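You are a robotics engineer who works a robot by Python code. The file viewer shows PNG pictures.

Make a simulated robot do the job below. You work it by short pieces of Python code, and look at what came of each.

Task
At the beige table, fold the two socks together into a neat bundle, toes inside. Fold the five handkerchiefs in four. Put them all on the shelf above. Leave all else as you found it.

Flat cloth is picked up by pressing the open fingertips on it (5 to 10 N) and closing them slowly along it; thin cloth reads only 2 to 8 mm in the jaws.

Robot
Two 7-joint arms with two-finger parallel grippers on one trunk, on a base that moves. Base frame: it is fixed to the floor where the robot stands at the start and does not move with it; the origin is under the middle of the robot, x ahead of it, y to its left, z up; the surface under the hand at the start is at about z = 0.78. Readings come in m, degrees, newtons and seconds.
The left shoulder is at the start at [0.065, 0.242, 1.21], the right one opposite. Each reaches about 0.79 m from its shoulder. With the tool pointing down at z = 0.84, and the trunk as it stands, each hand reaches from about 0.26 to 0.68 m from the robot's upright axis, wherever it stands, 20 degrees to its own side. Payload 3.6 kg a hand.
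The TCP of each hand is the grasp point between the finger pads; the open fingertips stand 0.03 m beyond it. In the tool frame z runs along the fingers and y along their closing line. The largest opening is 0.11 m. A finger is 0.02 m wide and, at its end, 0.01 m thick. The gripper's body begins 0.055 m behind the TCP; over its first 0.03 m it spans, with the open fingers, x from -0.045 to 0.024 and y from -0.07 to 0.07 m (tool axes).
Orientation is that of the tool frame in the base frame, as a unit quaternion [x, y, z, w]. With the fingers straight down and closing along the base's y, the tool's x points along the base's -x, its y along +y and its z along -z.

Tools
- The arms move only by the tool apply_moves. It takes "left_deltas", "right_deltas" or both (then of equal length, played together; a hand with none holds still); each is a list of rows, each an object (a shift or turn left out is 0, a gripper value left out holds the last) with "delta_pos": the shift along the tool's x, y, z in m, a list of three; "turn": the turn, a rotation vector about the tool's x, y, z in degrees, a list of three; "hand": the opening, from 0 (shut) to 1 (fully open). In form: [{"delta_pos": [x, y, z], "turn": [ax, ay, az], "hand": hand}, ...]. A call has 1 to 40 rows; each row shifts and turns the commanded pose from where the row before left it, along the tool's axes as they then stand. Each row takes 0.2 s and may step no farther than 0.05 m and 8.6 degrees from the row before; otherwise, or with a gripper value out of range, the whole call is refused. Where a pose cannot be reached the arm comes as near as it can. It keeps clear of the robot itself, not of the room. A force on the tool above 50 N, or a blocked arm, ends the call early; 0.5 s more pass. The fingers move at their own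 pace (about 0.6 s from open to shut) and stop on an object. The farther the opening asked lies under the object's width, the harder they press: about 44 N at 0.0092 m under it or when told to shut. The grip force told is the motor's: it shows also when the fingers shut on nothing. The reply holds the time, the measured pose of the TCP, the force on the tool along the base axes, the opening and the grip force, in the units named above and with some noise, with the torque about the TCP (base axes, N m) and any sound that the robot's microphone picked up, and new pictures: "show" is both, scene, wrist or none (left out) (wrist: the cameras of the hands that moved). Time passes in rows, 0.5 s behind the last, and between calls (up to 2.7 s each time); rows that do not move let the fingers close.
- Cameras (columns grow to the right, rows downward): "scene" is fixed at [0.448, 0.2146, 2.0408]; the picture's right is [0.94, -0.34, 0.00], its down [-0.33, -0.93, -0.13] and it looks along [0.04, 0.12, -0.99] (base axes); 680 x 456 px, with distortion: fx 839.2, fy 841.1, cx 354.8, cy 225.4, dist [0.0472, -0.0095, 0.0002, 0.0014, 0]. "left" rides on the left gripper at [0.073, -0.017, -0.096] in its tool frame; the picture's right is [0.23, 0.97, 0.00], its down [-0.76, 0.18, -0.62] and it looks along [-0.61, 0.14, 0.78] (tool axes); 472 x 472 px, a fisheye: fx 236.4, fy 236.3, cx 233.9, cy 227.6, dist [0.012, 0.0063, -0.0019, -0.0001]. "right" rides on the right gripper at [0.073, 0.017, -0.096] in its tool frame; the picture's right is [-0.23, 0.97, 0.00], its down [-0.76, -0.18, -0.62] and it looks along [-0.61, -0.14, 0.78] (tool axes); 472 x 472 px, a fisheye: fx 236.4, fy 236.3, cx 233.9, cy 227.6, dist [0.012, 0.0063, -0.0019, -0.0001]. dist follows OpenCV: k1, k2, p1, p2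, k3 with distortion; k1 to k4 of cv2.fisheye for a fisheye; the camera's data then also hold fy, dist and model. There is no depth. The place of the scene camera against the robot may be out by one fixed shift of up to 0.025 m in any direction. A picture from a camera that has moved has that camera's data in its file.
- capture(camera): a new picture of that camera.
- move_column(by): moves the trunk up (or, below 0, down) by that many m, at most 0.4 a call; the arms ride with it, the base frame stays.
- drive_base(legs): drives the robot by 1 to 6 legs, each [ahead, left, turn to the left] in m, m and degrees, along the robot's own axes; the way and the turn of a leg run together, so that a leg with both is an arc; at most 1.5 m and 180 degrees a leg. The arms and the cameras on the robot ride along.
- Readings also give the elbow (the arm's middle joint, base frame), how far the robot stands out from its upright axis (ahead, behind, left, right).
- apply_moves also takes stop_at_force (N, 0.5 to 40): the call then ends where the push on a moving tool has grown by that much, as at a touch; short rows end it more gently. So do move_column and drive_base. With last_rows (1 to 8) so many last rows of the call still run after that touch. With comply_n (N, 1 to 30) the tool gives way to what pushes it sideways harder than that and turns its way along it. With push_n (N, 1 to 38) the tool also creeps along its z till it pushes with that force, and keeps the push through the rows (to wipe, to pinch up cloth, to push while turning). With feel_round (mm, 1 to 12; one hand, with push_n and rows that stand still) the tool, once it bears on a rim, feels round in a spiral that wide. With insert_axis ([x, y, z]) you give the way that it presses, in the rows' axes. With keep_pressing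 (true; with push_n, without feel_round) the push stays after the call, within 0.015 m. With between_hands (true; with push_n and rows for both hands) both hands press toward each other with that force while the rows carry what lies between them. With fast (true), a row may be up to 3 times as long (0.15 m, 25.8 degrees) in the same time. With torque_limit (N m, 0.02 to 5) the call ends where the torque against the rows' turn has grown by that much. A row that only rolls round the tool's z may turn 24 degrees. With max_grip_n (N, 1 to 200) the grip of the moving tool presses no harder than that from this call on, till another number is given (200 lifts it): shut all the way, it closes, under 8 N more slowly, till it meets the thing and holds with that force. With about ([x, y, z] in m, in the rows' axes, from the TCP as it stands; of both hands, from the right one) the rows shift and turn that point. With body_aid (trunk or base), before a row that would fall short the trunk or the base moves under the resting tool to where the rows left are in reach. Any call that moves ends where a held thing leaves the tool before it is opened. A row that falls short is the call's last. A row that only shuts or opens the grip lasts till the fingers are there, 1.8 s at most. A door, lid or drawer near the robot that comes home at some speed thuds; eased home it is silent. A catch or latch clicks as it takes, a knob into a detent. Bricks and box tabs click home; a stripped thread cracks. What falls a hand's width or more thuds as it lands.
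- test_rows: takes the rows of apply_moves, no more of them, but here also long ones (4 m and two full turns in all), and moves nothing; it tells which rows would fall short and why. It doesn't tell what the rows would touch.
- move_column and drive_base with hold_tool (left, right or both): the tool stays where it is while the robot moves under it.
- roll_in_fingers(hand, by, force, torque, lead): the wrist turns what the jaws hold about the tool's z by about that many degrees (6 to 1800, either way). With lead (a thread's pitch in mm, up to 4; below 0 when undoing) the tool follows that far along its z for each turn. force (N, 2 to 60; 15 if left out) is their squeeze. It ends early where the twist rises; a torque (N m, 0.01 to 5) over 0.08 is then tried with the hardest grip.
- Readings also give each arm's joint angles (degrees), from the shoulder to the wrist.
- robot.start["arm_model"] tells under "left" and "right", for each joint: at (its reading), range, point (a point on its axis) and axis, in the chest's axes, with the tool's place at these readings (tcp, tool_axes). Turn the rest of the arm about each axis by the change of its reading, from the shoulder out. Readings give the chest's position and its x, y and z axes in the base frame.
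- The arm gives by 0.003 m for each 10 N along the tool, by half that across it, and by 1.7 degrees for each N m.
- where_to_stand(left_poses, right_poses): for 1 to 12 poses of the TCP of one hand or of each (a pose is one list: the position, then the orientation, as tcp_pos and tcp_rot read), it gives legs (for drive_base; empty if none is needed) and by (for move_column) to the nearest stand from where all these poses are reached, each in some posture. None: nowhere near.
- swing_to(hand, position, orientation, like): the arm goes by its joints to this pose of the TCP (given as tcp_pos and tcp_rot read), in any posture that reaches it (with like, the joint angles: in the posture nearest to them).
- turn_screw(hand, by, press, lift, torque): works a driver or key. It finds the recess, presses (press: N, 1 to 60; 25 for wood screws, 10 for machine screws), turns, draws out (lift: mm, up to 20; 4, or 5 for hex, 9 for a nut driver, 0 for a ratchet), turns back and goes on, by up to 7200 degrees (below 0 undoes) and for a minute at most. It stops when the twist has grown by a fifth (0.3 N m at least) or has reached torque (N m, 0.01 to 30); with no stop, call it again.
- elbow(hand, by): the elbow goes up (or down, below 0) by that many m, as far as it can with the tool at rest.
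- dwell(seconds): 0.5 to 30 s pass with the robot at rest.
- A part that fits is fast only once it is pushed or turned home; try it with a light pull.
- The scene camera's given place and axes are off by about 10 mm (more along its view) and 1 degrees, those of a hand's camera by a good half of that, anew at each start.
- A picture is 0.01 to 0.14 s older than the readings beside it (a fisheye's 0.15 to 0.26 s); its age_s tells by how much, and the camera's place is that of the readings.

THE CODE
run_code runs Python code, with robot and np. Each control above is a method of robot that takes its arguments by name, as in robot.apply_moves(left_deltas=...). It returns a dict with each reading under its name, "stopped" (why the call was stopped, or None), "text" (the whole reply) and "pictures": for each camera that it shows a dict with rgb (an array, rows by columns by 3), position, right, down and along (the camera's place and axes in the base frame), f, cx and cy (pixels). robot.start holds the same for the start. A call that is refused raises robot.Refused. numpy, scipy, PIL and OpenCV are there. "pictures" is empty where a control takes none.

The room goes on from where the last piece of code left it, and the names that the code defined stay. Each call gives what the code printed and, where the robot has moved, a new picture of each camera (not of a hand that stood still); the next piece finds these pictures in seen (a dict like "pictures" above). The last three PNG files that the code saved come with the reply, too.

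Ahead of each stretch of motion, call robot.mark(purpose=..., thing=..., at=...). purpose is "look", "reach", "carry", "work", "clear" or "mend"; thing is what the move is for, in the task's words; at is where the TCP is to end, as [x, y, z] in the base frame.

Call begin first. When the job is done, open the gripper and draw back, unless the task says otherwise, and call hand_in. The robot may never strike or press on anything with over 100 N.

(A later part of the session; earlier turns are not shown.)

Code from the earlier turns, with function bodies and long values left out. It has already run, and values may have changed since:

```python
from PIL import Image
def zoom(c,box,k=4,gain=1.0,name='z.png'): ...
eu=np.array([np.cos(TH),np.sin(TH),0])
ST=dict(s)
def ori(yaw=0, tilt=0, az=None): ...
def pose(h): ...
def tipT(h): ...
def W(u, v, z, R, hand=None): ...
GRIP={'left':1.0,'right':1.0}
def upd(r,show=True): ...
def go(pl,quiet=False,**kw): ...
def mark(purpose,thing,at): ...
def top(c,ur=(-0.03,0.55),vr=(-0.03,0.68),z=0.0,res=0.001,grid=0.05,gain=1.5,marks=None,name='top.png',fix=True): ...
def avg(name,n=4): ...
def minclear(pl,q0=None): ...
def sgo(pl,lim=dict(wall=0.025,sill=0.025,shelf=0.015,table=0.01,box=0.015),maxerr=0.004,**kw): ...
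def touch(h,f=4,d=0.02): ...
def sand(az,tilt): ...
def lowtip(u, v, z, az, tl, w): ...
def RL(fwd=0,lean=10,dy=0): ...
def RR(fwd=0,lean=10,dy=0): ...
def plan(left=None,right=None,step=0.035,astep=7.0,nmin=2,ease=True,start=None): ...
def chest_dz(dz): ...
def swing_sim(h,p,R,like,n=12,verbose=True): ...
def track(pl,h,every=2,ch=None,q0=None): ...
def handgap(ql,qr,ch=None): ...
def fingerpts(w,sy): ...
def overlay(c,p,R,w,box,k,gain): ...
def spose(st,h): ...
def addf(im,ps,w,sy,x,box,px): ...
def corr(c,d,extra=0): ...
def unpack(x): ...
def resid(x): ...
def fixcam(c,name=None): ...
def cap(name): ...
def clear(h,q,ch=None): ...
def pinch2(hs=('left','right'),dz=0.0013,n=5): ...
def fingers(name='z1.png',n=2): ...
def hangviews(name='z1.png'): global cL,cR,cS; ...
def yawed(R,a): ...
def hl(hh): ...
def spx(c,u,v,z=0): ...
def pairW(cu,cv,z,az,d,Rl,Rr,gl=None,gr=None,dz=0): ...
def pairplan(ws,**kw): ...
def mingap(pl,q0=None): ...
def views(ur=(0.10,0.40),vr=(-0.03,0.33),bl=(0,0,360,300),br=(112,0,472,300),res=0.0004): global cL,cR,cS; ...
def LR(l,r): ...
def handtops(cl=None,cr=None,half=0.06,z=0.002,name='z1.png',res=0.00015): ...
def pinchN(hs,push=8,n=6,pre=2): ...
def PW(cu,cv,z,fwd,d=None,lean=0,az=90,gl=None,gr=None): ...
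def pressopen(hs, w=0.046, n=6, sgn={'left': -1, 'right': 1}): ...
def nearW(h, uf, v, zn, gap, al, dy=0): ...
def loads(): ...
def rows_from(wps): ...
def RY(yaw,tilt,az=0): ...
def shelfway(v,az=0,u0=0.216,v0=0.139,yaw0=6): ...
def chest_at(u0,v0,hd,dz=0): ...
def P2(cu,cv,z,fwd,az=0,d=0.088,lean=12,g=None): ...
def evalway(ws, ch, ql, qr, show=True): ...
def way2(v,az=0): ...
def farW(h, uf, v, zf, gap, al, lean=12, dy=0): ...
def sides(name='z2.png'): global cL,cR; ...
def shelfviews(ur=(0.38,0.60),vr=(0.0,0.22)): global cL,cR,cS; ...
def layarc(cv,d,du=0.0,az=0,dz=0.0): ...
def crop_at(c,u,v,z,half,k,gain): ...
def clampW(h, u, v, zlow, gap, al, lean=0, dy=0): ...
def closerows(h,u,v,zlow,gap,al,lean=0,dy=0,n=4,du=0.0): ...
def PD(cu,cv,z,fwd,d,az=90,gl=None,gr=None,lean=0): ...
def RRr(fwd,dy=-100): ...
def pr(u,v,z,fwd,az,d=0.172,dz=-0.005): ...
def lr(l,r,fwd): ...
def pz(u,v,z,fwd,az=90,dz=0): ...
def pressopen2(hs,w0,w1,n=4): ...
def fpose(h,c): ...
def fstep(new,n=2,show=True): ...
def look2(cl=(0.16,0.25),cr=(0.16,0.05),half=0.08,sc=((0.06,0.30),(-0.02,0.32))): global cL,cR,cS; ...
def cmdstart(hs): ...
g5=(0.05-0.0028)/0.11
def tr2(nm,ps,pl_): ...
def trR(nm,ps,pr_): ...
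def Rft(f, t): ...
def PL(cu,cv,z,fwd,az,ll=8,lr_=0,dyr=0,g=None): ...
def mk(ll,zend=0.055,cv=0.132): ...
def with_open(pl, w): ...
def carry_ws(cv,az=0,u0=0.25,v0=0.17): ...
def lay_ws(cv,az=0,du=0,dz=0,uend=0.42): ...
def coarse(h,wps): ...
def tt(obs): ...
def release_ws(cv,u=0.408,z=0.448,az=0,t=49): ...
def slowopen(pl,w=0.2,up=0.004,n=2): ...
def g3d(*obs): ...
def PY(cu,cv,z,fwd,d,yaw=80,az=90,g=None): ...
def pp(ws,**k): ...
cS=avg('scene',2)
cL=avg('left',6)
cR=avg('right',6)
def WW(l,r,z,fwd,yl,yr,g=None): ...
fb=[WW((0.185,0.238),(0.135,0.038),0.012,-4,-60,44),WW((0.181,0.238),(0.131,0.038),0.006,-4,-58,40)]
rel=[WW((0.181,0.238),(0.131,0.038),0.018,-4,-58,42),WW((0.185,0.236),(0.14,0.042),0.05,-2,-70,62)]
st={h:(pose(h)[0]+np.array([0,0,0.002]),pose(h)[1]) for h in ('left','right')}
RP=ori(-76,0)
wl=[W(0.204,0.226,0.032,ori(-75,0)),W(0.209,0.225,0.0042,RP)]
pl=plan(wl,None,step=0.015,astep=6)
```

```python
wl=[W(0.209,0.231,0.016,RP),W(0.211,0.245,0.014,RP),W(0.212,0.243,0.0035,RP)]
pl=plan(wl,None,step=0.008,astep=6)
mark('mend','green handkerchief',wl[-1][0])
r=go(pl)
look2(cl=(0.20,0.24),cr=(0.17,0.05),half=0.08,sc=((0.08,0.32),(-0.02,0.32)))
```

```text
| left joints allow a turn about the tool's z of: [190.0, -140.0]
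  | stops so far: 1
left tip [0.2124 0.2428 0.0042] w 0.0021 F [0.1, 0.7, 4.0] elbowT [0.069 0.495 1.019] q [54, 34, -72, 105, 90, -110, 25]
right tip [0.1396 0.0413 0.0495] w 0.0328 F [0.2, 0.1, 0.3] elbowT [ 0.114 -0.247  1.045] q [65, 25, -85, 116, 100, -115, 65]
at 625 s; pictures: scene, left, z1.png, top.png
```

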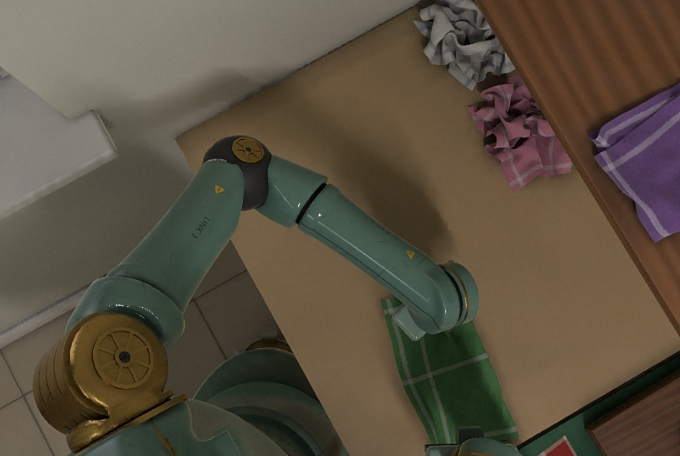

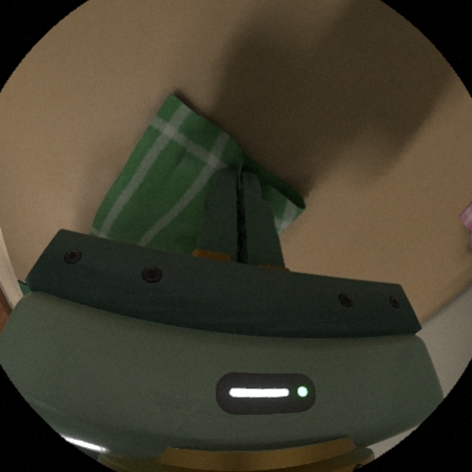

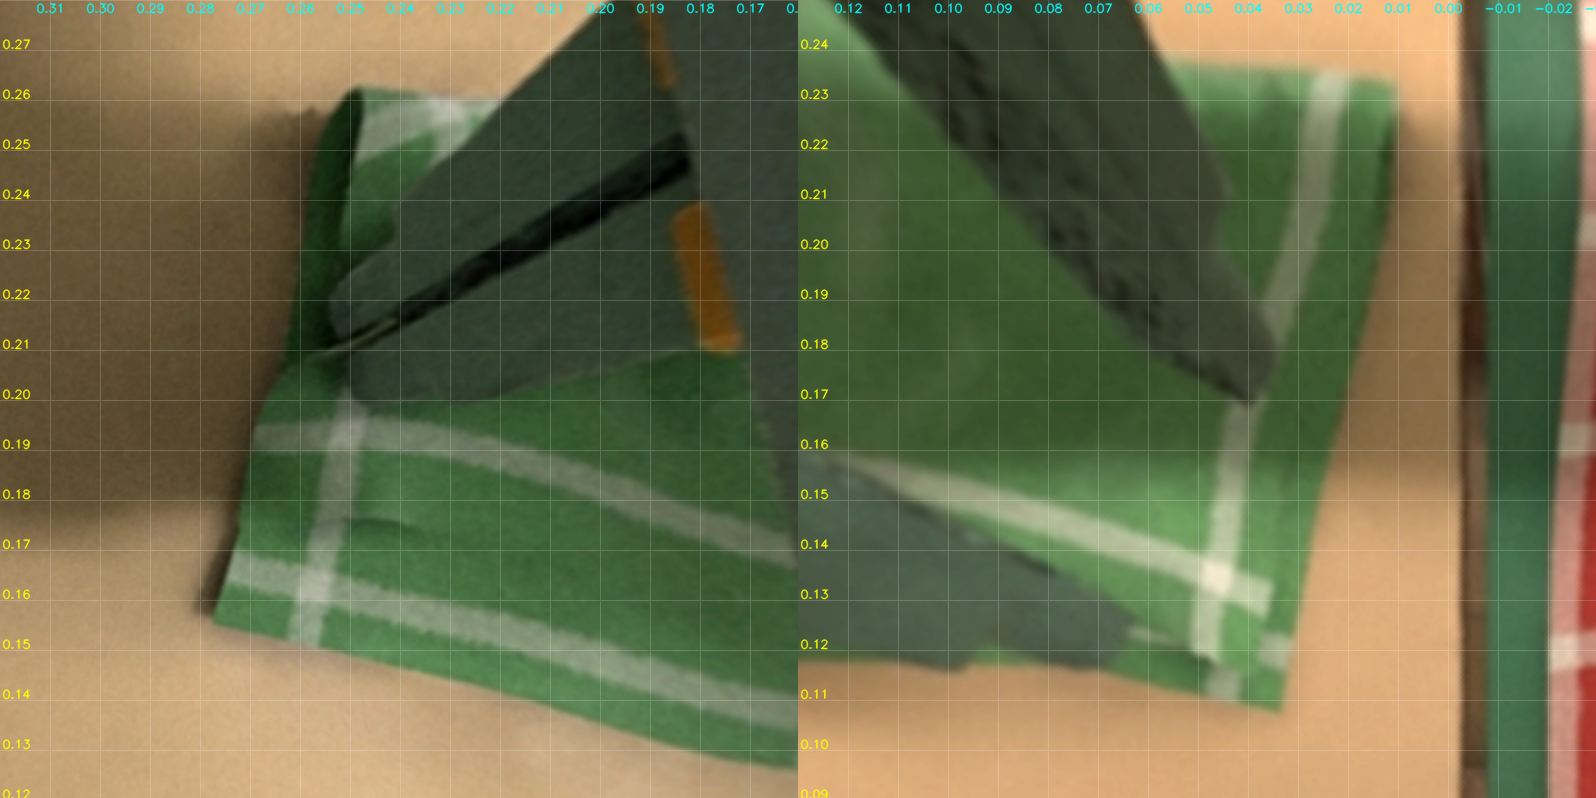

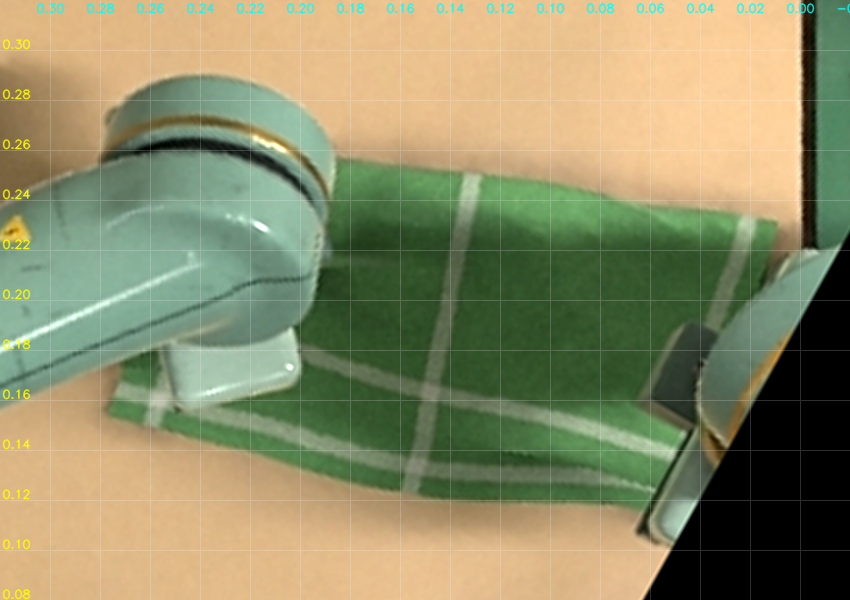

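```python
R=pose('left')[1]; s=np.sign(R[:,1]@eu); n=6
rows=[{'delta_pos':[0,float(-s*0.003/n),0],'hand':float(0.045/0.11*(i+1)/n)} for i in range(n)]
t0=ST['time']; r=upd(robot.apply_moves(left_deltas=rows,push_n=5)); GRIP['left']=0.045/0.11
print(ST['time']-t0)
look2(cl=(0.20,0.24),cr=(0.17,0.05),half=0.08,sc=((0.08,0.32),(-0.02,0.32)))
```

```text
| left joints allow a turn about the tool's z of: [190.0, -140.0]
  | stops so far: 1
left tip [0.2094 0.2421 0.003 ] w 0.0447 F [1.1, 0.4, 5.6] elbowT [0.068 0.495 1.018] q [54, 34, -73, 106, 89, -110, 25]
right tip [0.1395 0.0414 0.0495] w 0.0328 F [0.2, 0.1, 0.4] elbowT [ 0.114 -0.247  1.045] q [65, 25, -85, 116, 100, -115, 65]
1.7000000000000455
at 627 s; pictures: scene, left, z1.png, top.png
```

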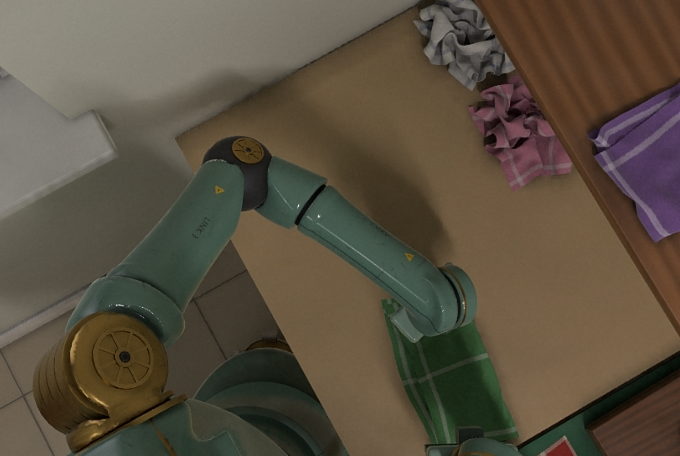

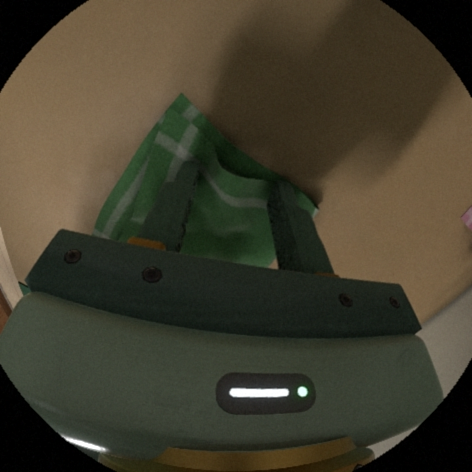

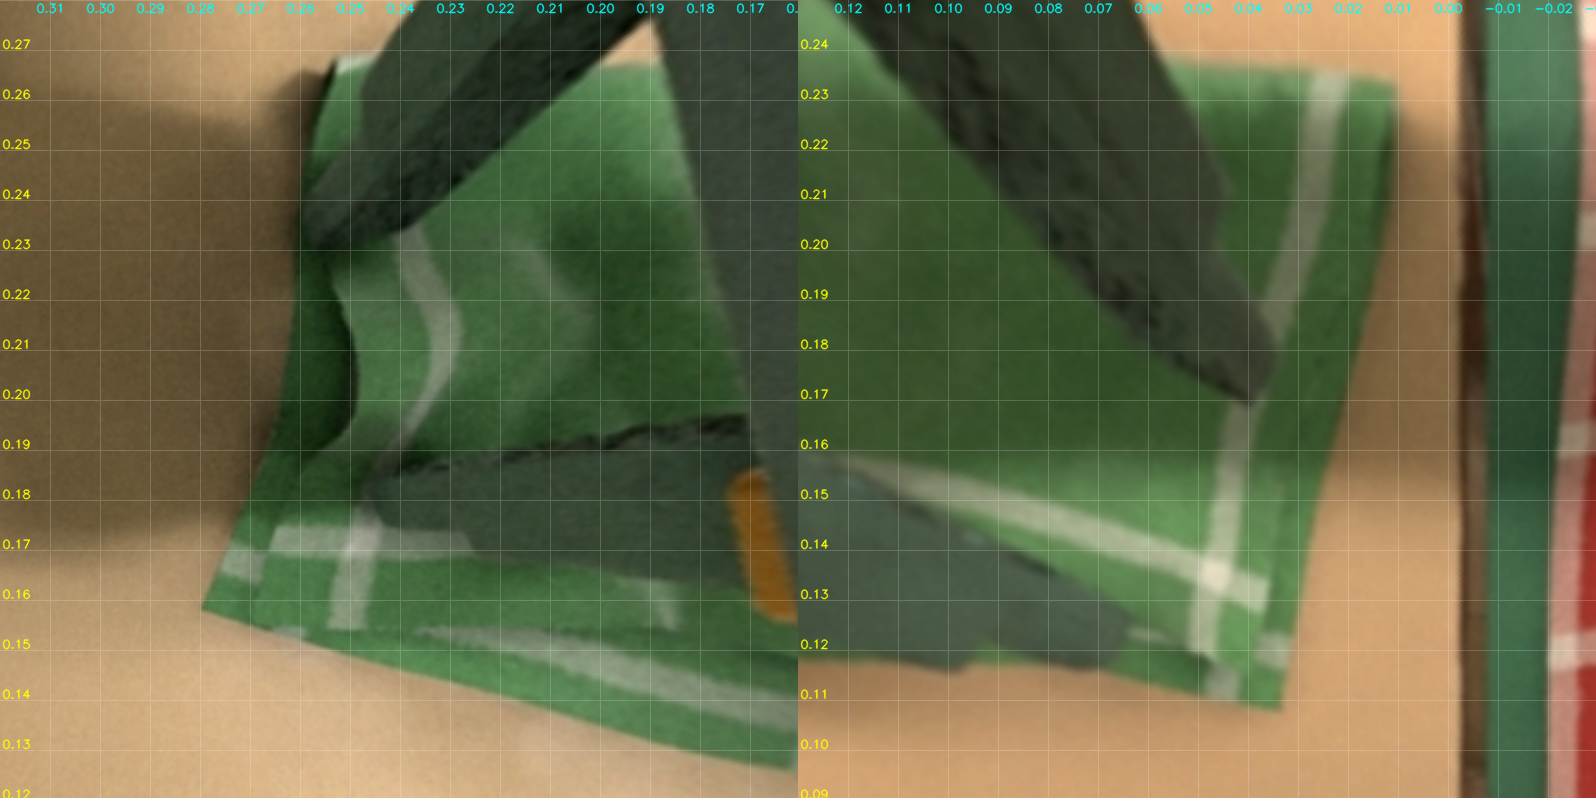

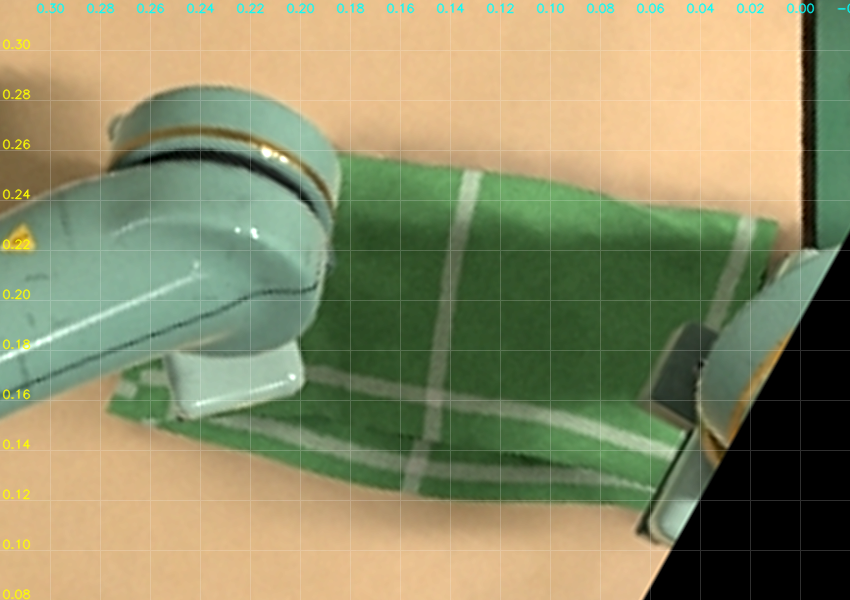

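```python
AZ=80; C2=(0.1965,0.141)
tgt=P2(*C2,0.028,0,AZ,d=0.0805,lean=13,g=g5)
wl=[W(0.205,0.24,0.025,ori(-72,2)),W(0.175,0.215,0.045,ori(-45,8)),W(0.155,0.17,0.04,ori(-18,13)),tgt[0]]
wr_=[W(0.165,0.045,0.055,ori(85,3)),W(0.21,0.07,0.055,ori(125,9)),W(0.238,0.11,0.042,ori(160,13)),tgt[1]]
st={h:pose(h) for h in ('left','right')}; st['left']=(st['left'][0]-np.array([0,0,0.0016]),st['left'][1])
pl=plan(wl,wr_,step=0.03,astep=8.2,start=st)
print(len(pl['left']['rows']),minclear(pl),mingap(pl)); track(pl,'left',4); track(pl,'right',4)
```

```text
15 ({'wall': (0.068, 'upper', 'left'), 'sill': (0.05, 'upper', 'left'), 'shelf': (0.114, 'fore', 'right'), 'box': (0.098, 'cam', 'right'), 'table': (0.083, 'body', 'left')}, np.float64(0.00015682665105956536)) (0.031, 'body', 'body')
0 [  54.   34.  -73.  105.   89. -110.   25.] [0.068 0.494 1.017] 0.066 0.086 0.0
4 [  55.   36.  -71.  110.   92. -111.   32.] [0.068 0.505 1.027] 0.059 0.075 0.0001
8 [  54.   37.  -72.  120.   88. -110.   61.] [0.06  0.511 1.025] 0.05 0.069 0.0
12 [  51.   32.  -76.  125.   78. -115.   97.] [0.061 0.484 1.003] 0.067 0.096 0.0
0 [  65.   25.  -85.  116.  100. -115.   65.] [ 0.114 -0.247  1.045] 0.486 0.537 0.0
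4 [  63.   26.  -80.  113.   97. -114.   33.] [ 0.109 -0.25   1.039] 0.511 0.561 0.0
8 [  62.   22.  -74.  101.  100. -112.  -10.] [ 0.112 -0.229  1.032] 0.536 0.524 0.0
12 [  63.   11.  -71.   81.  106. -116.  -49.] [ 0.127 -0.17   1.033] 0.501 0.477 0.0
at 627 s; pictures: none, as the robot has not moved
```

```python
mark('reach','green handkerchief',tgt[1][0])
r=sgo(pl)
cL=avg('left',3); cR=avg('right',3); cap('scene'); cS=avg('scene',2)
a=top(cL,(0.09,0.29),(0.0,0.30),z=0.002,res=0.00033,grid=0.02,gain=2.2,name=None,fix=False)
b=top(cR,(0.09,0.29),(0.0,0.30),z=0.002,res=0.00033,grid=0.02,gain=2.0,name=None,fix=False)
Image.fromarray(np.hstack([a,b])).save('y1.png')
```

```text
| left joints allow a turn about the tool's z of: [300.0, -90.0]
  | right joints allow a turn about the tool's z of: [270.0, -100.0]
  | stops so far: 1
left tip [0.1565 0.1484 0.0284] w 0.0479 F [-0.3, -0.1, 0.0] elbowT [0.073 0.442 0.989] q [52, 24, -79, 119, 77, -121, 116]
right tip [0.2358 0.1337 0.0274] w 0.0469 F [0.3, 0.2, 0.7] elbowT [ 0.126 -0.117  1.029] q [63, 1, -71, 69, 104, -119, -68]
at 631 s; pictures: scene, right, left, y1.png
```

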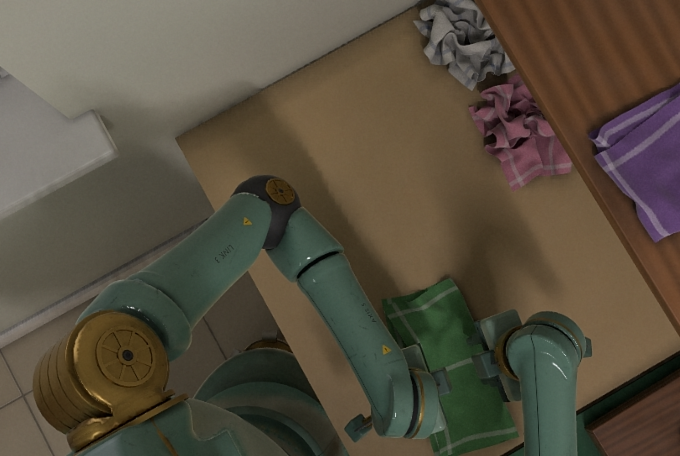

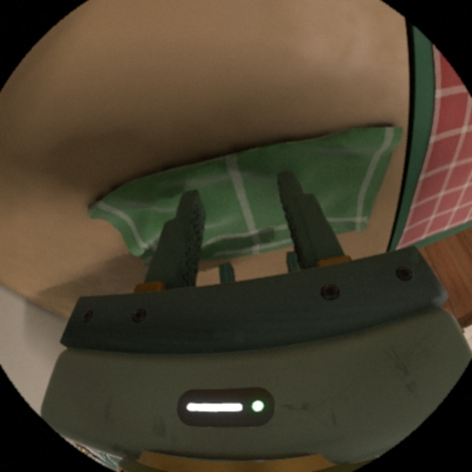

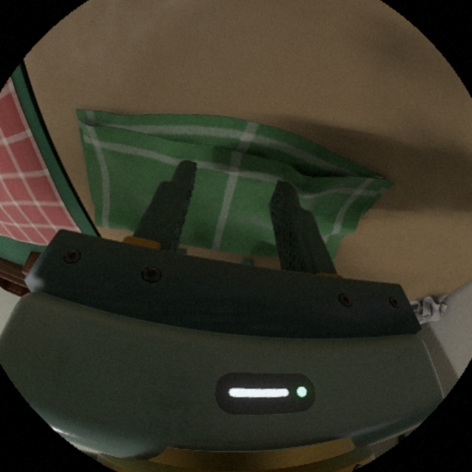

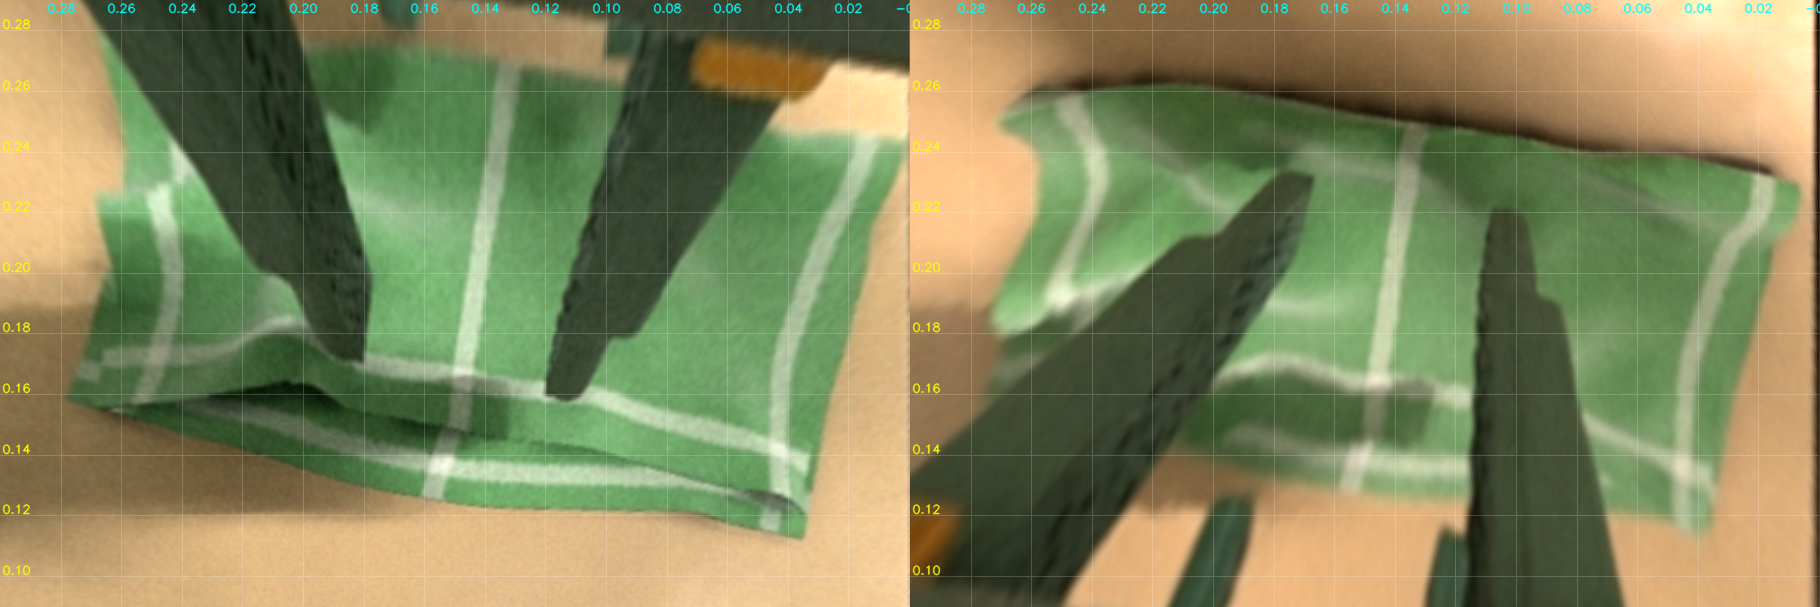

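```python
D2=0.0765; C2=(0.1985,0.141)
tgt=P2(*C2,0.0055,0,AZ,d=D2,lean=13,g=g5)
pl=pp([tgt],step=0.012)
print(mingap(pl))
mark('reach','green handkerchief',tgt[1][0])
r=sgo(pl)
r=pinchN(['left','right'])
cL=avg('left',3); cR=avg('right',3)
Image.fromarray(np.hstack([zoom(cL,(80,100,400,280),2.9,2.2,None),zoom(cR,(80,100,400,280),2.9,2.0,None)])).save('z2.png')
```

```text
(0.027, 'body', 'body')
  | left joints allow a turn about the tool's z of: [300.0, -100.0]
  | right joints allow a turn about the tool's z of: [250.0, -100.0]
  | stops so far: 1
left tip [0.1604 0.1475 0.005 ] w 0.0448 F [-0.1, -0.2, 0.8] elbowT [0.062 0.44  0.978] q [48, 23, -79, 115, 72, -117, 112]
right tip [0.2369 0.1346 0.006 ] w 0.0469 F [0.5, 0.2, 1.1] elbowT [ 0.119 -0.111  1.021] q [61, 0, -71, 65, 100, -116, -72]
left pinch: w 0.0083 grip 44.0 tip [0.1618 0.1469 0.0046] F [1.8, -0.3, 7.9] None
right pinch: w 0.0029 grip 9.9 tip [0.2349 0.1358 0.0026] F [0.0, 0.3, 8.6] None
took 6.9
at 639 s; pictures: scene, right, left, z2.png
```

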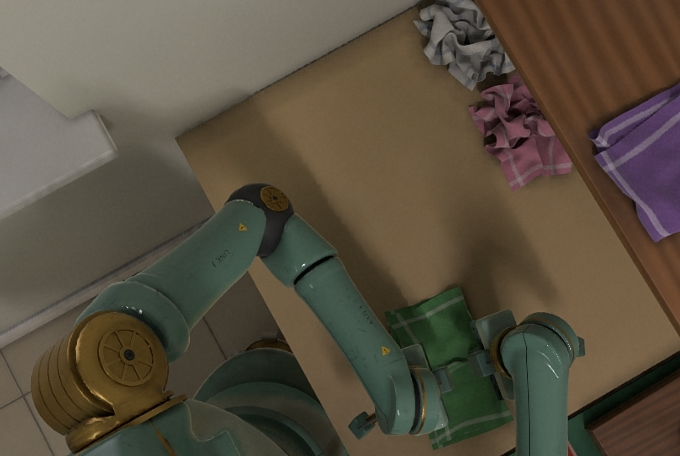

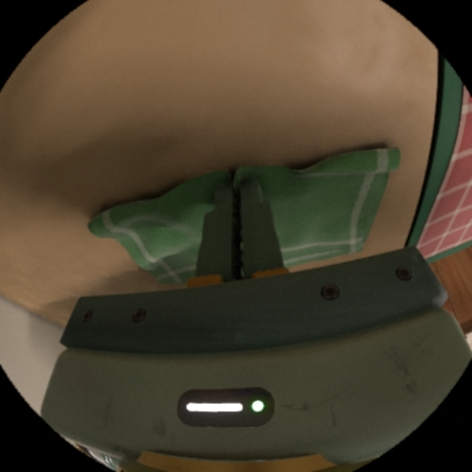

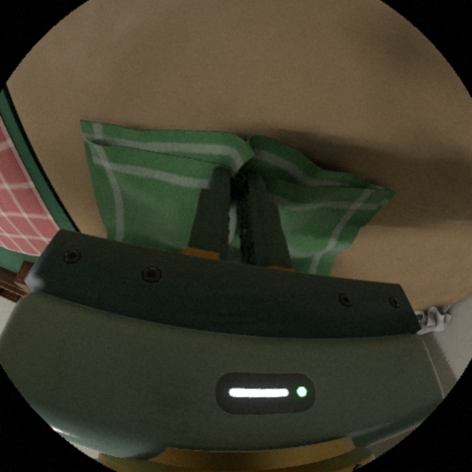

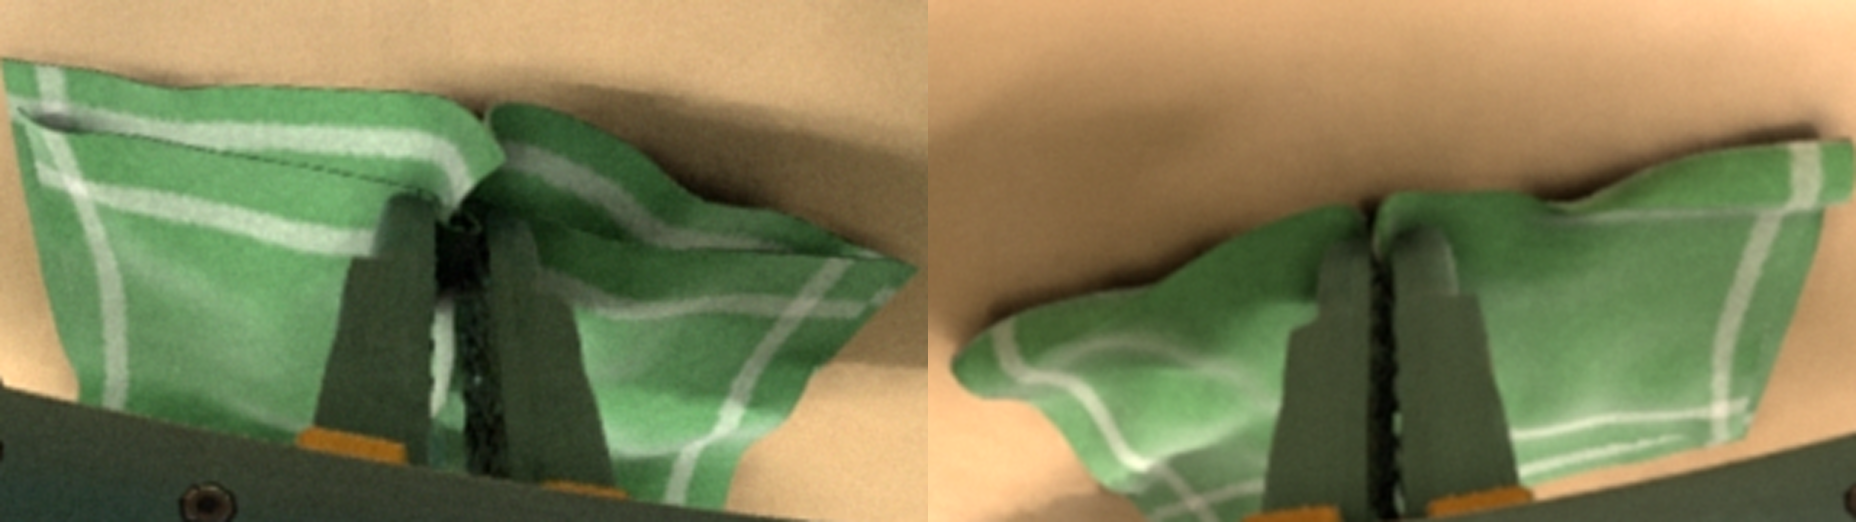

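```python
tl,tr=tipT('left'),tipT('right'); D2=float(np.hypot(*(tl-tr)[:2])); C2=((tl+tr)/2)[:2]; print(D2,C2,np.degrees(np.arctan2(*(tl-tr)[1::-1])))
D2=min(D2,0.0745)
def carry2(cv,dz=0,uh=0.512):
    return [P2(0.25,0.17,0.24,24,0,d=D2,lean=13),P2(0.29,0.17+0.45*(cv-0.17),0.38,46,0,d=D2,lean=13),P2(0.315,0.17+0.75*(cv-0.17),0.53+dz,59,0,d=D2,lean=13),P2(0.41,cv,0.578+dz,66,0,d=D2,lean=13),P2(uh,cv,0.560+dz,69,0,d=D2,lean=13)]
CV=0.249
ws=[P2(*C2,0.04,0,AZ,d=D2,lean=13),P2(C2[0]+0.003,0.146,0.11,3,AZ-10,d=D2,lean=13),P2(0.22,0.158,0.165,12,AZ/2-3,d=D2,lean=13)]+carry2(CV,0.012)
st={h:(pose(h)[0]-np.array([0,0,0.0026]),pose(h)[1]) for h in ('left','right')}
pl=pp(ws,step=0.04,astep=8.2,start=st)
print(len(pl['left']['rows']),minclear(pl),mingap(pl))
```

```text
0.07392141363794133 [0.19838229 0.1413459 ] 171.3311968354514
31 ({'wall': (0.078, 'upper', 'left'), 'sill': (0.092, 'upper', 'left'), 'shelf': (0.06, 'fore', 'right'), 'box': (0.099, 'body', 'right'), 'table': (0.077, 'body', 'right')}, np.float64(0.00011342437063737392)) (0.02, 'body', 'body')
at 639 s; pictures: none, as the robot has not moved
```

```python
LN=14.5
def carry2(cv,dz=0,uh=0.512):
    return [P2(0.25,0.17,0.24,24,0,d=D2,lean=LN),P2(0.29,0.17+0.45*(cv-0.17),0.38,46,0,d=D2,lean=LN),P2(0.315,0.17+0.75*(cv-0.17),0.53+dz,59,0,d=D2,lean=LN),P2(0.41,cv,0.578+dz,66,0,d=D2,lean=LN),P2(uh,cv,0.560+dz,69,0,d=D2,lean=LN)]
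ws=[P2(*C2,0.04,0,AZ,d=D2,lean=13.5),P2(C2[0]+0.003,0.146,0.11,3,AZ-10,d=D2,lean=LN),P2(0.22,0.158,0.165,12,AZ/2-3,d=D2,lean=LN)]+carry2(CV,0.012)
pl=pp(ws,step=0.04,astep=8.2,start=st)
print(len(pl['left']['rows']),minclear(pl),mingap(pl))
mark('carry','green handkerchief',ws[-1][1][0])
r=sgo(pl,lim=dict(wall=0.025,sill=0.025,shelf=0.015,table=-0.01,box=0.015))
cL=avg('left',4); cR=avg('right',4)
a=zoom(cL,(90,80,280,270),4.8,2.2,None); b=zoom(cR,(200,80,390,270),4.8,1.5,None)
Image.fromarray(np.hstack([a,b])).save('z2.png')
```

```text
31 ({'wall': (0.072, 'upper', 'left'), 'sill': (0.087, 'upper', 'left'), 'shelf': (0.056, 'fore', 'right'), 'box': (0.099, 'body', 'right'), 'table': (0.077, 'body', 'right')}, np.float64(9.168301910486717e-05)) (0.024, 'body', 'body')
  | left joints allow a turn about the tool's z of: [130.0, -250.0]
  | right joints allow a turn about the tool's z of: [200.0, -150.0]
  | stops so far: 1
left tip [0.5123 0.29   0.5699] w 0.0083 F [-0.2, -1.2, -0.4] elbowT [0.169 0.414 1.186] q [90, 15, -20, 78, 62, -99, -45]
right tip [0.5142 0.2127 0.571 ] w 0.0027 F [-0.2, 1.3, 0.3] elbowT [ 0.142 -0.035  1.299] q [114, -15, -60, 37, 58, -72, -26]
at 646 s; pictures: scene, right, left, z2.png
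```

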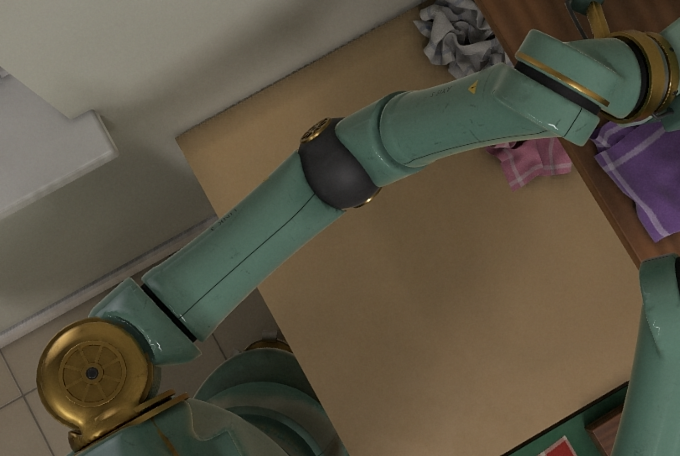

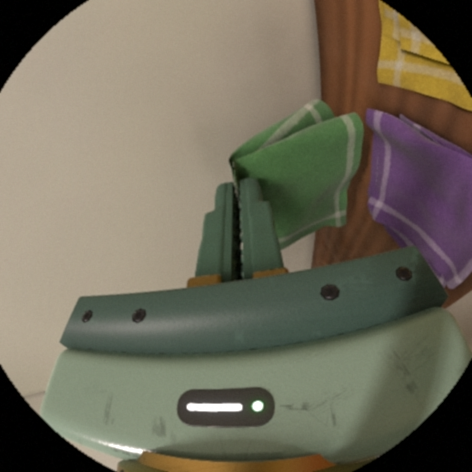

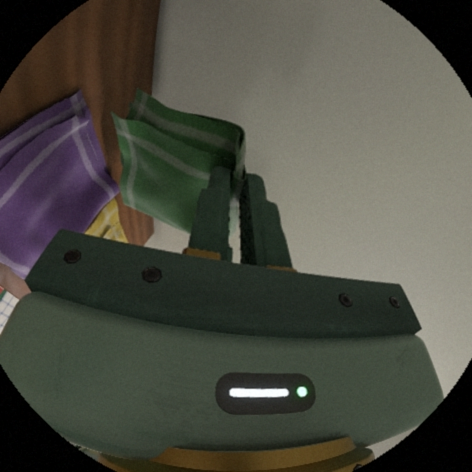

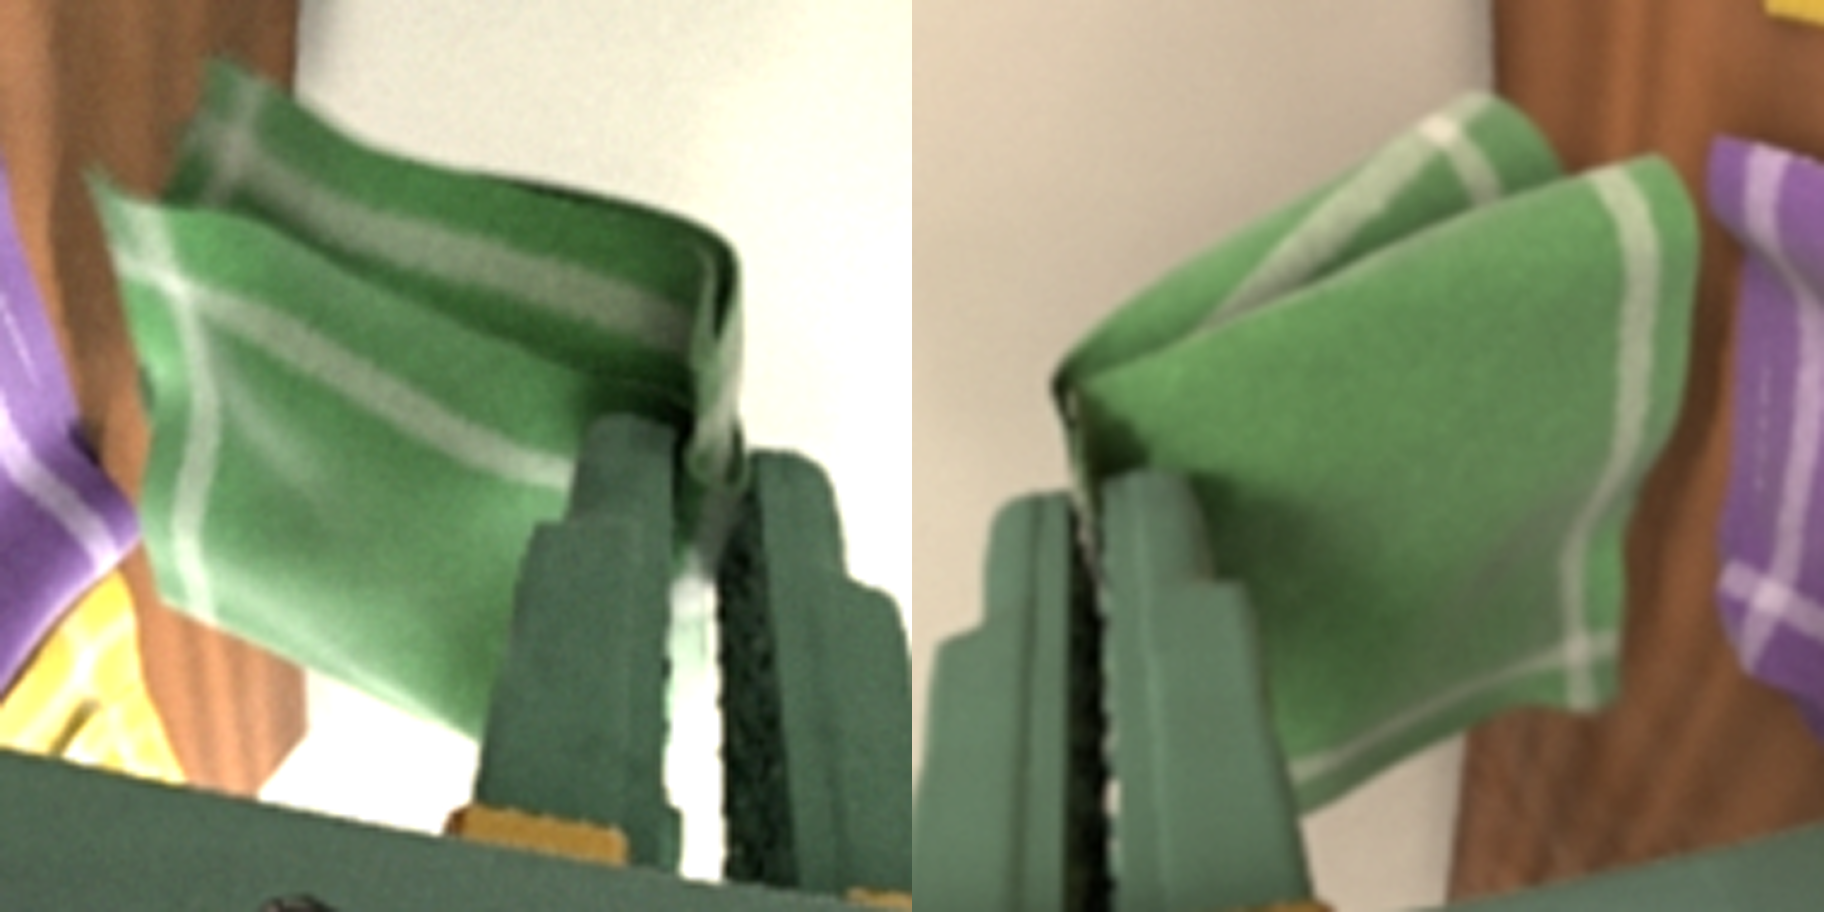

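```python
L_=lambda x,y:(cL,(90+x/4.8,80+y/4.8)); R_=lambda x,y:(cR,(200+(x-912)/4.8,80+y/4.8))
print('near half cross',tt([L_(178,285),R_(1578,650)]))
print('near half corner',tt([L_(90,175),R_(1615,700)]))
print('near half tube',tt([L_(165,600),R_(1690,215)]))
print('purple tube corner',tt([L_(135,520),R_(1712,185)]))
a=top(cL,(0.36,0.58),(0.02,0.36),z=0.44,res=0.0004,grid=0.02,gain=2,name=None,fix=False); b=top(cR,(0.36,0.58),(0.02,0.36),z=0.44,res=0.0004,grid=0.02,gain=1.5,name=None,fix=False)
Image.fromarray(np.hstack([a,b])).save('y1.png')
```

```text
near half cross (array([0.5093, 0.2884, 0.4835]), array([0.0005, 0.0005]))
near half corner (array([0.5038, 0.307 , 0.4731]), array([0.0002, 0.0002]))
near half tube (array([0.5143, 0.2   , 0.465 ]), array([0.0005, 0.0005]))
purple tube corner (array([0.525 , 0.2048, 0.4463]), array([0.0003, 0.0003]))
at 646 s; pictures: y1.png
```

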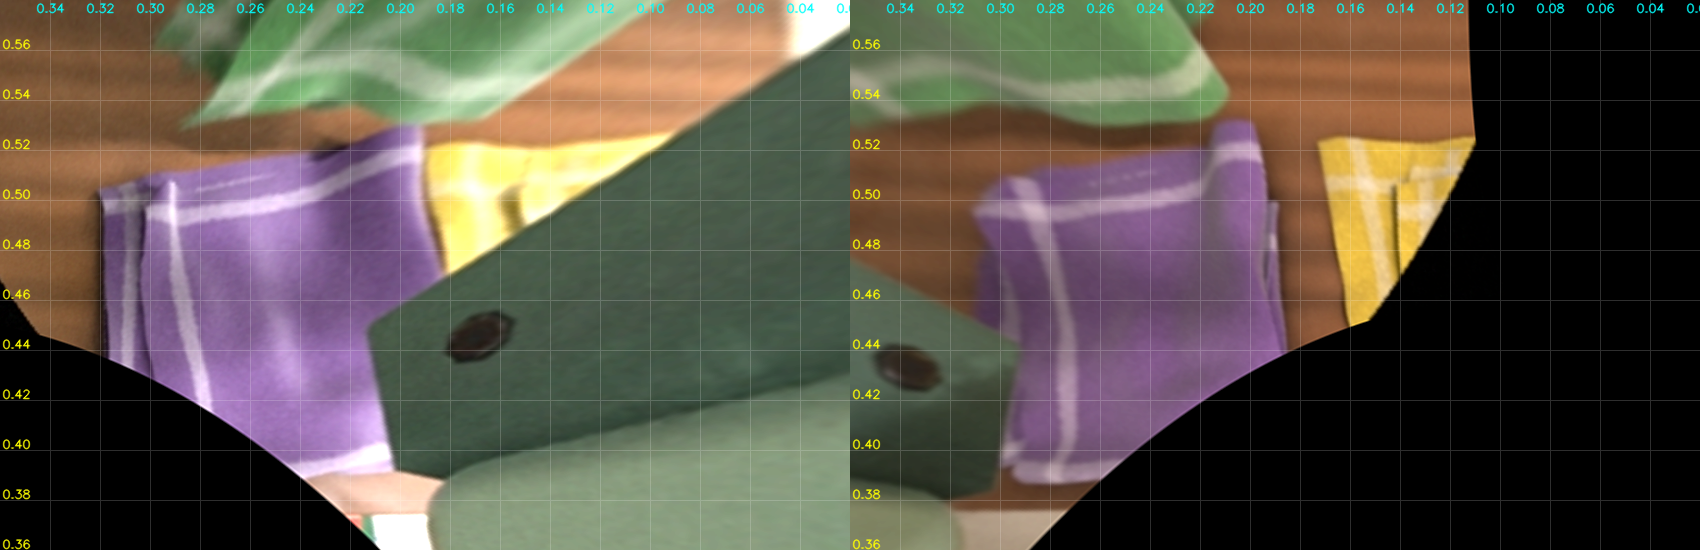

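```python
wsl=[P2(u,CV-0.002,z,t,0,d=D2,lean=LN) for u,z,t in [(0.521,0.558,69),(0.512,0.546,68),(0.484,0.540,65),(0.447,0.519,60),(0.421,0.487,53),(0.409,0.464,49)]]
pl=pp(wsl,step=0.016,astep=4)
print(len(pl['left']['rows']),minclear(pl))
mark('carry','green handkerchief',wsl[-1][1][0])
r=sgo(pl,lim=dict(wall=0.025,sill=0.025,shelf=-0.01))
cL=avg('left',3); cR=avg('right',3)
a=zoom(cL,(150,70,350,250),4.5,2.0,None); b=zoom(cR,(120,70,320,250),4.5,1.5,None)
Image.fromarray(np.hstack([a,b])).save('z2.png')
```

```text
13 ({'wall': (0.129, 'upper', 'left'), 'sill': (0.162, 'upper', 'left'), 'shelf': (0.067, 'body', 'left'), 'box': (0.363, 'upper', 'right'), 'table': (0.283, 'upper', 'left')}, np.float64(0.00017070540694054224))
  | left joints allow a turn about the tool's z of: [160.0, -180.0]
  | right joints allow a turn about the tool's z of: [180.0, -180.0]
  | stops so far: 1
left tip [0.4088 0.2835 0.464 ] w 0.0084 F [-0.3, -0.4, 0.1] elbowT [0.15  0.452 1.135] q [80, 22, -22, 102, 94, -134, -9]
right tip [0.4093 0.2101 0.464 ] w 0.0027 F [0.6, 0.4, 0.8] elbowT [ 0.17  -0.086  1.24 ] q [102, -5, -60, 73, 78, -108, 5]
at 649 s; pictures: scene, right, left, z2.png
```

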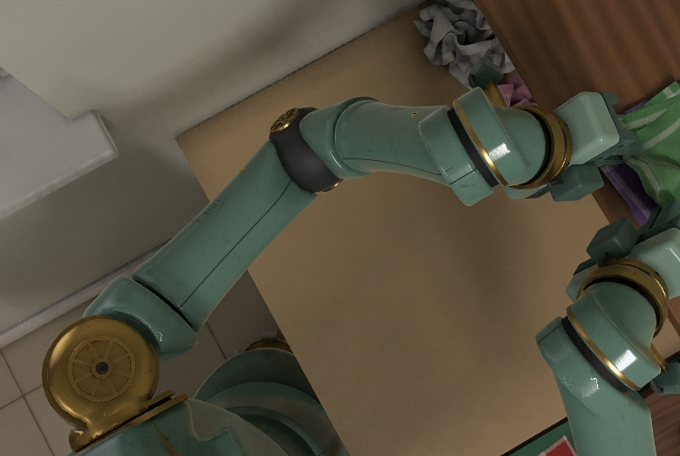

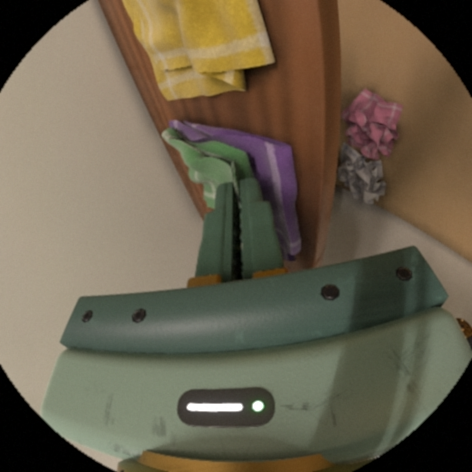

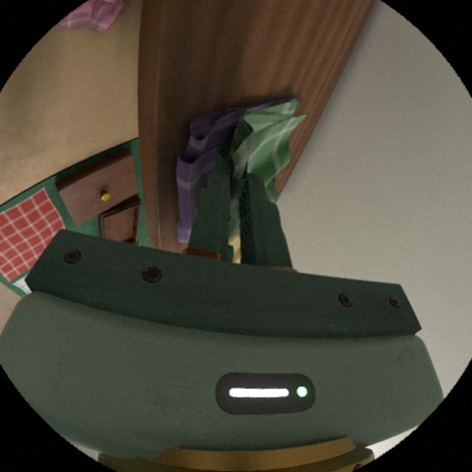

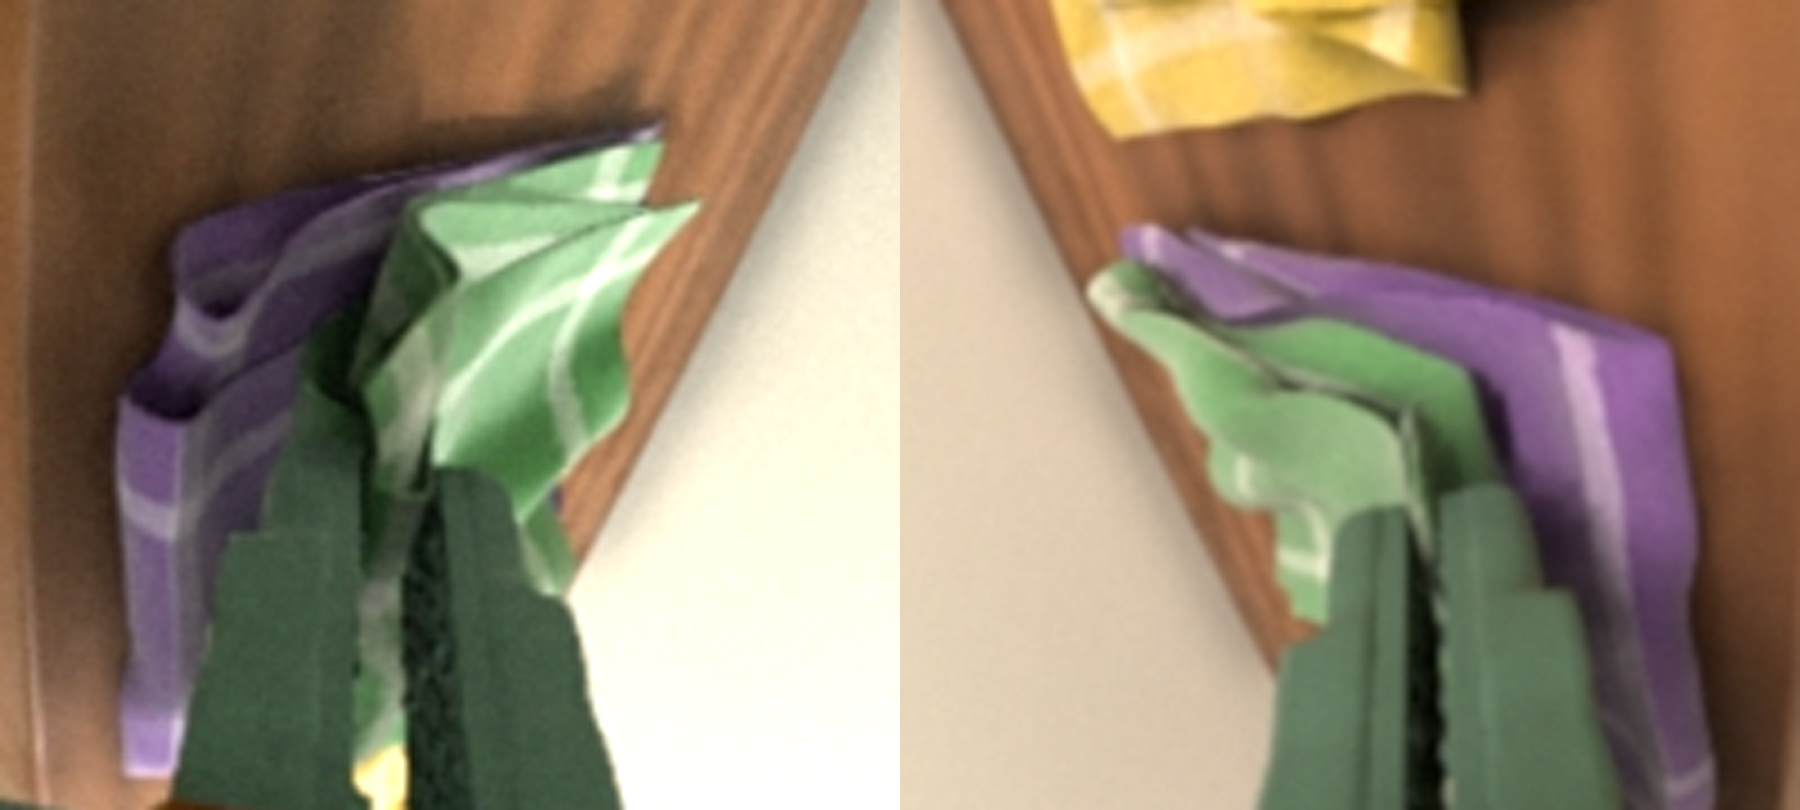

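```python
def release_ws(cv,u=0.408,z=0.448,az=0,t=49):
    return [P2(u-0.010,cv,z+0.010,t,az,d=D2,lean=LN),P2(u-0.036,cv,z+0.034,t,az,d=D2+0.004,lean=LN),P2(u-0.068,cv-0.035,z+0.057,t-2,az,d=D2+0.04,lean=12)]
wr=release_ws(CV-0.002,0.409,0.462)
st={h:(pose(h)[0]+np.array([0,0,0.001]),pose(h)[1]) for h in ('left','right')}
pl=pp(wr,step=0.02,astep=5,start=st)
print(minclear(pl))
pl=slowopen(pl,w=0.22,up=0.001,n=3)
mark('clear','green handkerchief',wr[-1][1][0])
r=go(pl)
cap('scene'); cS=avg('scene',3); cL=avg('left',4); cR=avg('right',4)
a=zoom(cL,(150,50,350,250),4.5,2.0,None); b=zoom(cR,(110,20,330,240),4.09,1.5,None)
Image.fromarray(np.hstack([a[:899],b[:899]])).save('z2.png')
a=top(cL,(0.36,0.58),(0.02,0.36),z=0.445,res=0.0004,grid=0.02,gain=1.7,name=None,fix=False); b=top(cR,(0.36,0.58),(0.02,0.36),z=0.44,res=0.0004,grid=0.02,gain=1.5,name=None,fix=False)
c=top(cS,(0.36,0.58),(0.02,0.36),z=0.448,res=0.0004,grid=0.02,gain=1.7,name=None)
Image.fromarray(np.vstack([np.hstack([a,b]),np.hstack([c,c*0])])).save('y1.png')
```

```text
({'wall': (0.093, 'upper', 'left'), 'sill': (0.161, 'upper', 'left'), 'shelf': (0.06, 'finger', 'left'), 'box': (0.366, 'upper', 'right'), 'table': (0.284, 'upper', 'left')}, np.float64(0.00019105745891899898))
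  | left joints allow a turn about the tool's z of: [200.0, -170.0]
  | right joints allow a turn about the tool's z of: [150.0, -200.0]
  | stops so far: 1
left tip [0.3416 0.2689 0.5193] w 0.0244 F [-0.3, -0.3, 0.1] elbowT [0.137 0.494 1.225] q [98, 32, -39, 107, 117, -139, 14]
right tip [0.3412 0.1553 0.518 ] w 0.0236 F [0.3, 0.6, 0.0] elbowT [ 0.165 -0.131  1.286] q [111, 3, -58, 88, 102, -128, 23]
at 652 s; pictures: scene, right, left, z2.png, y1.png
```

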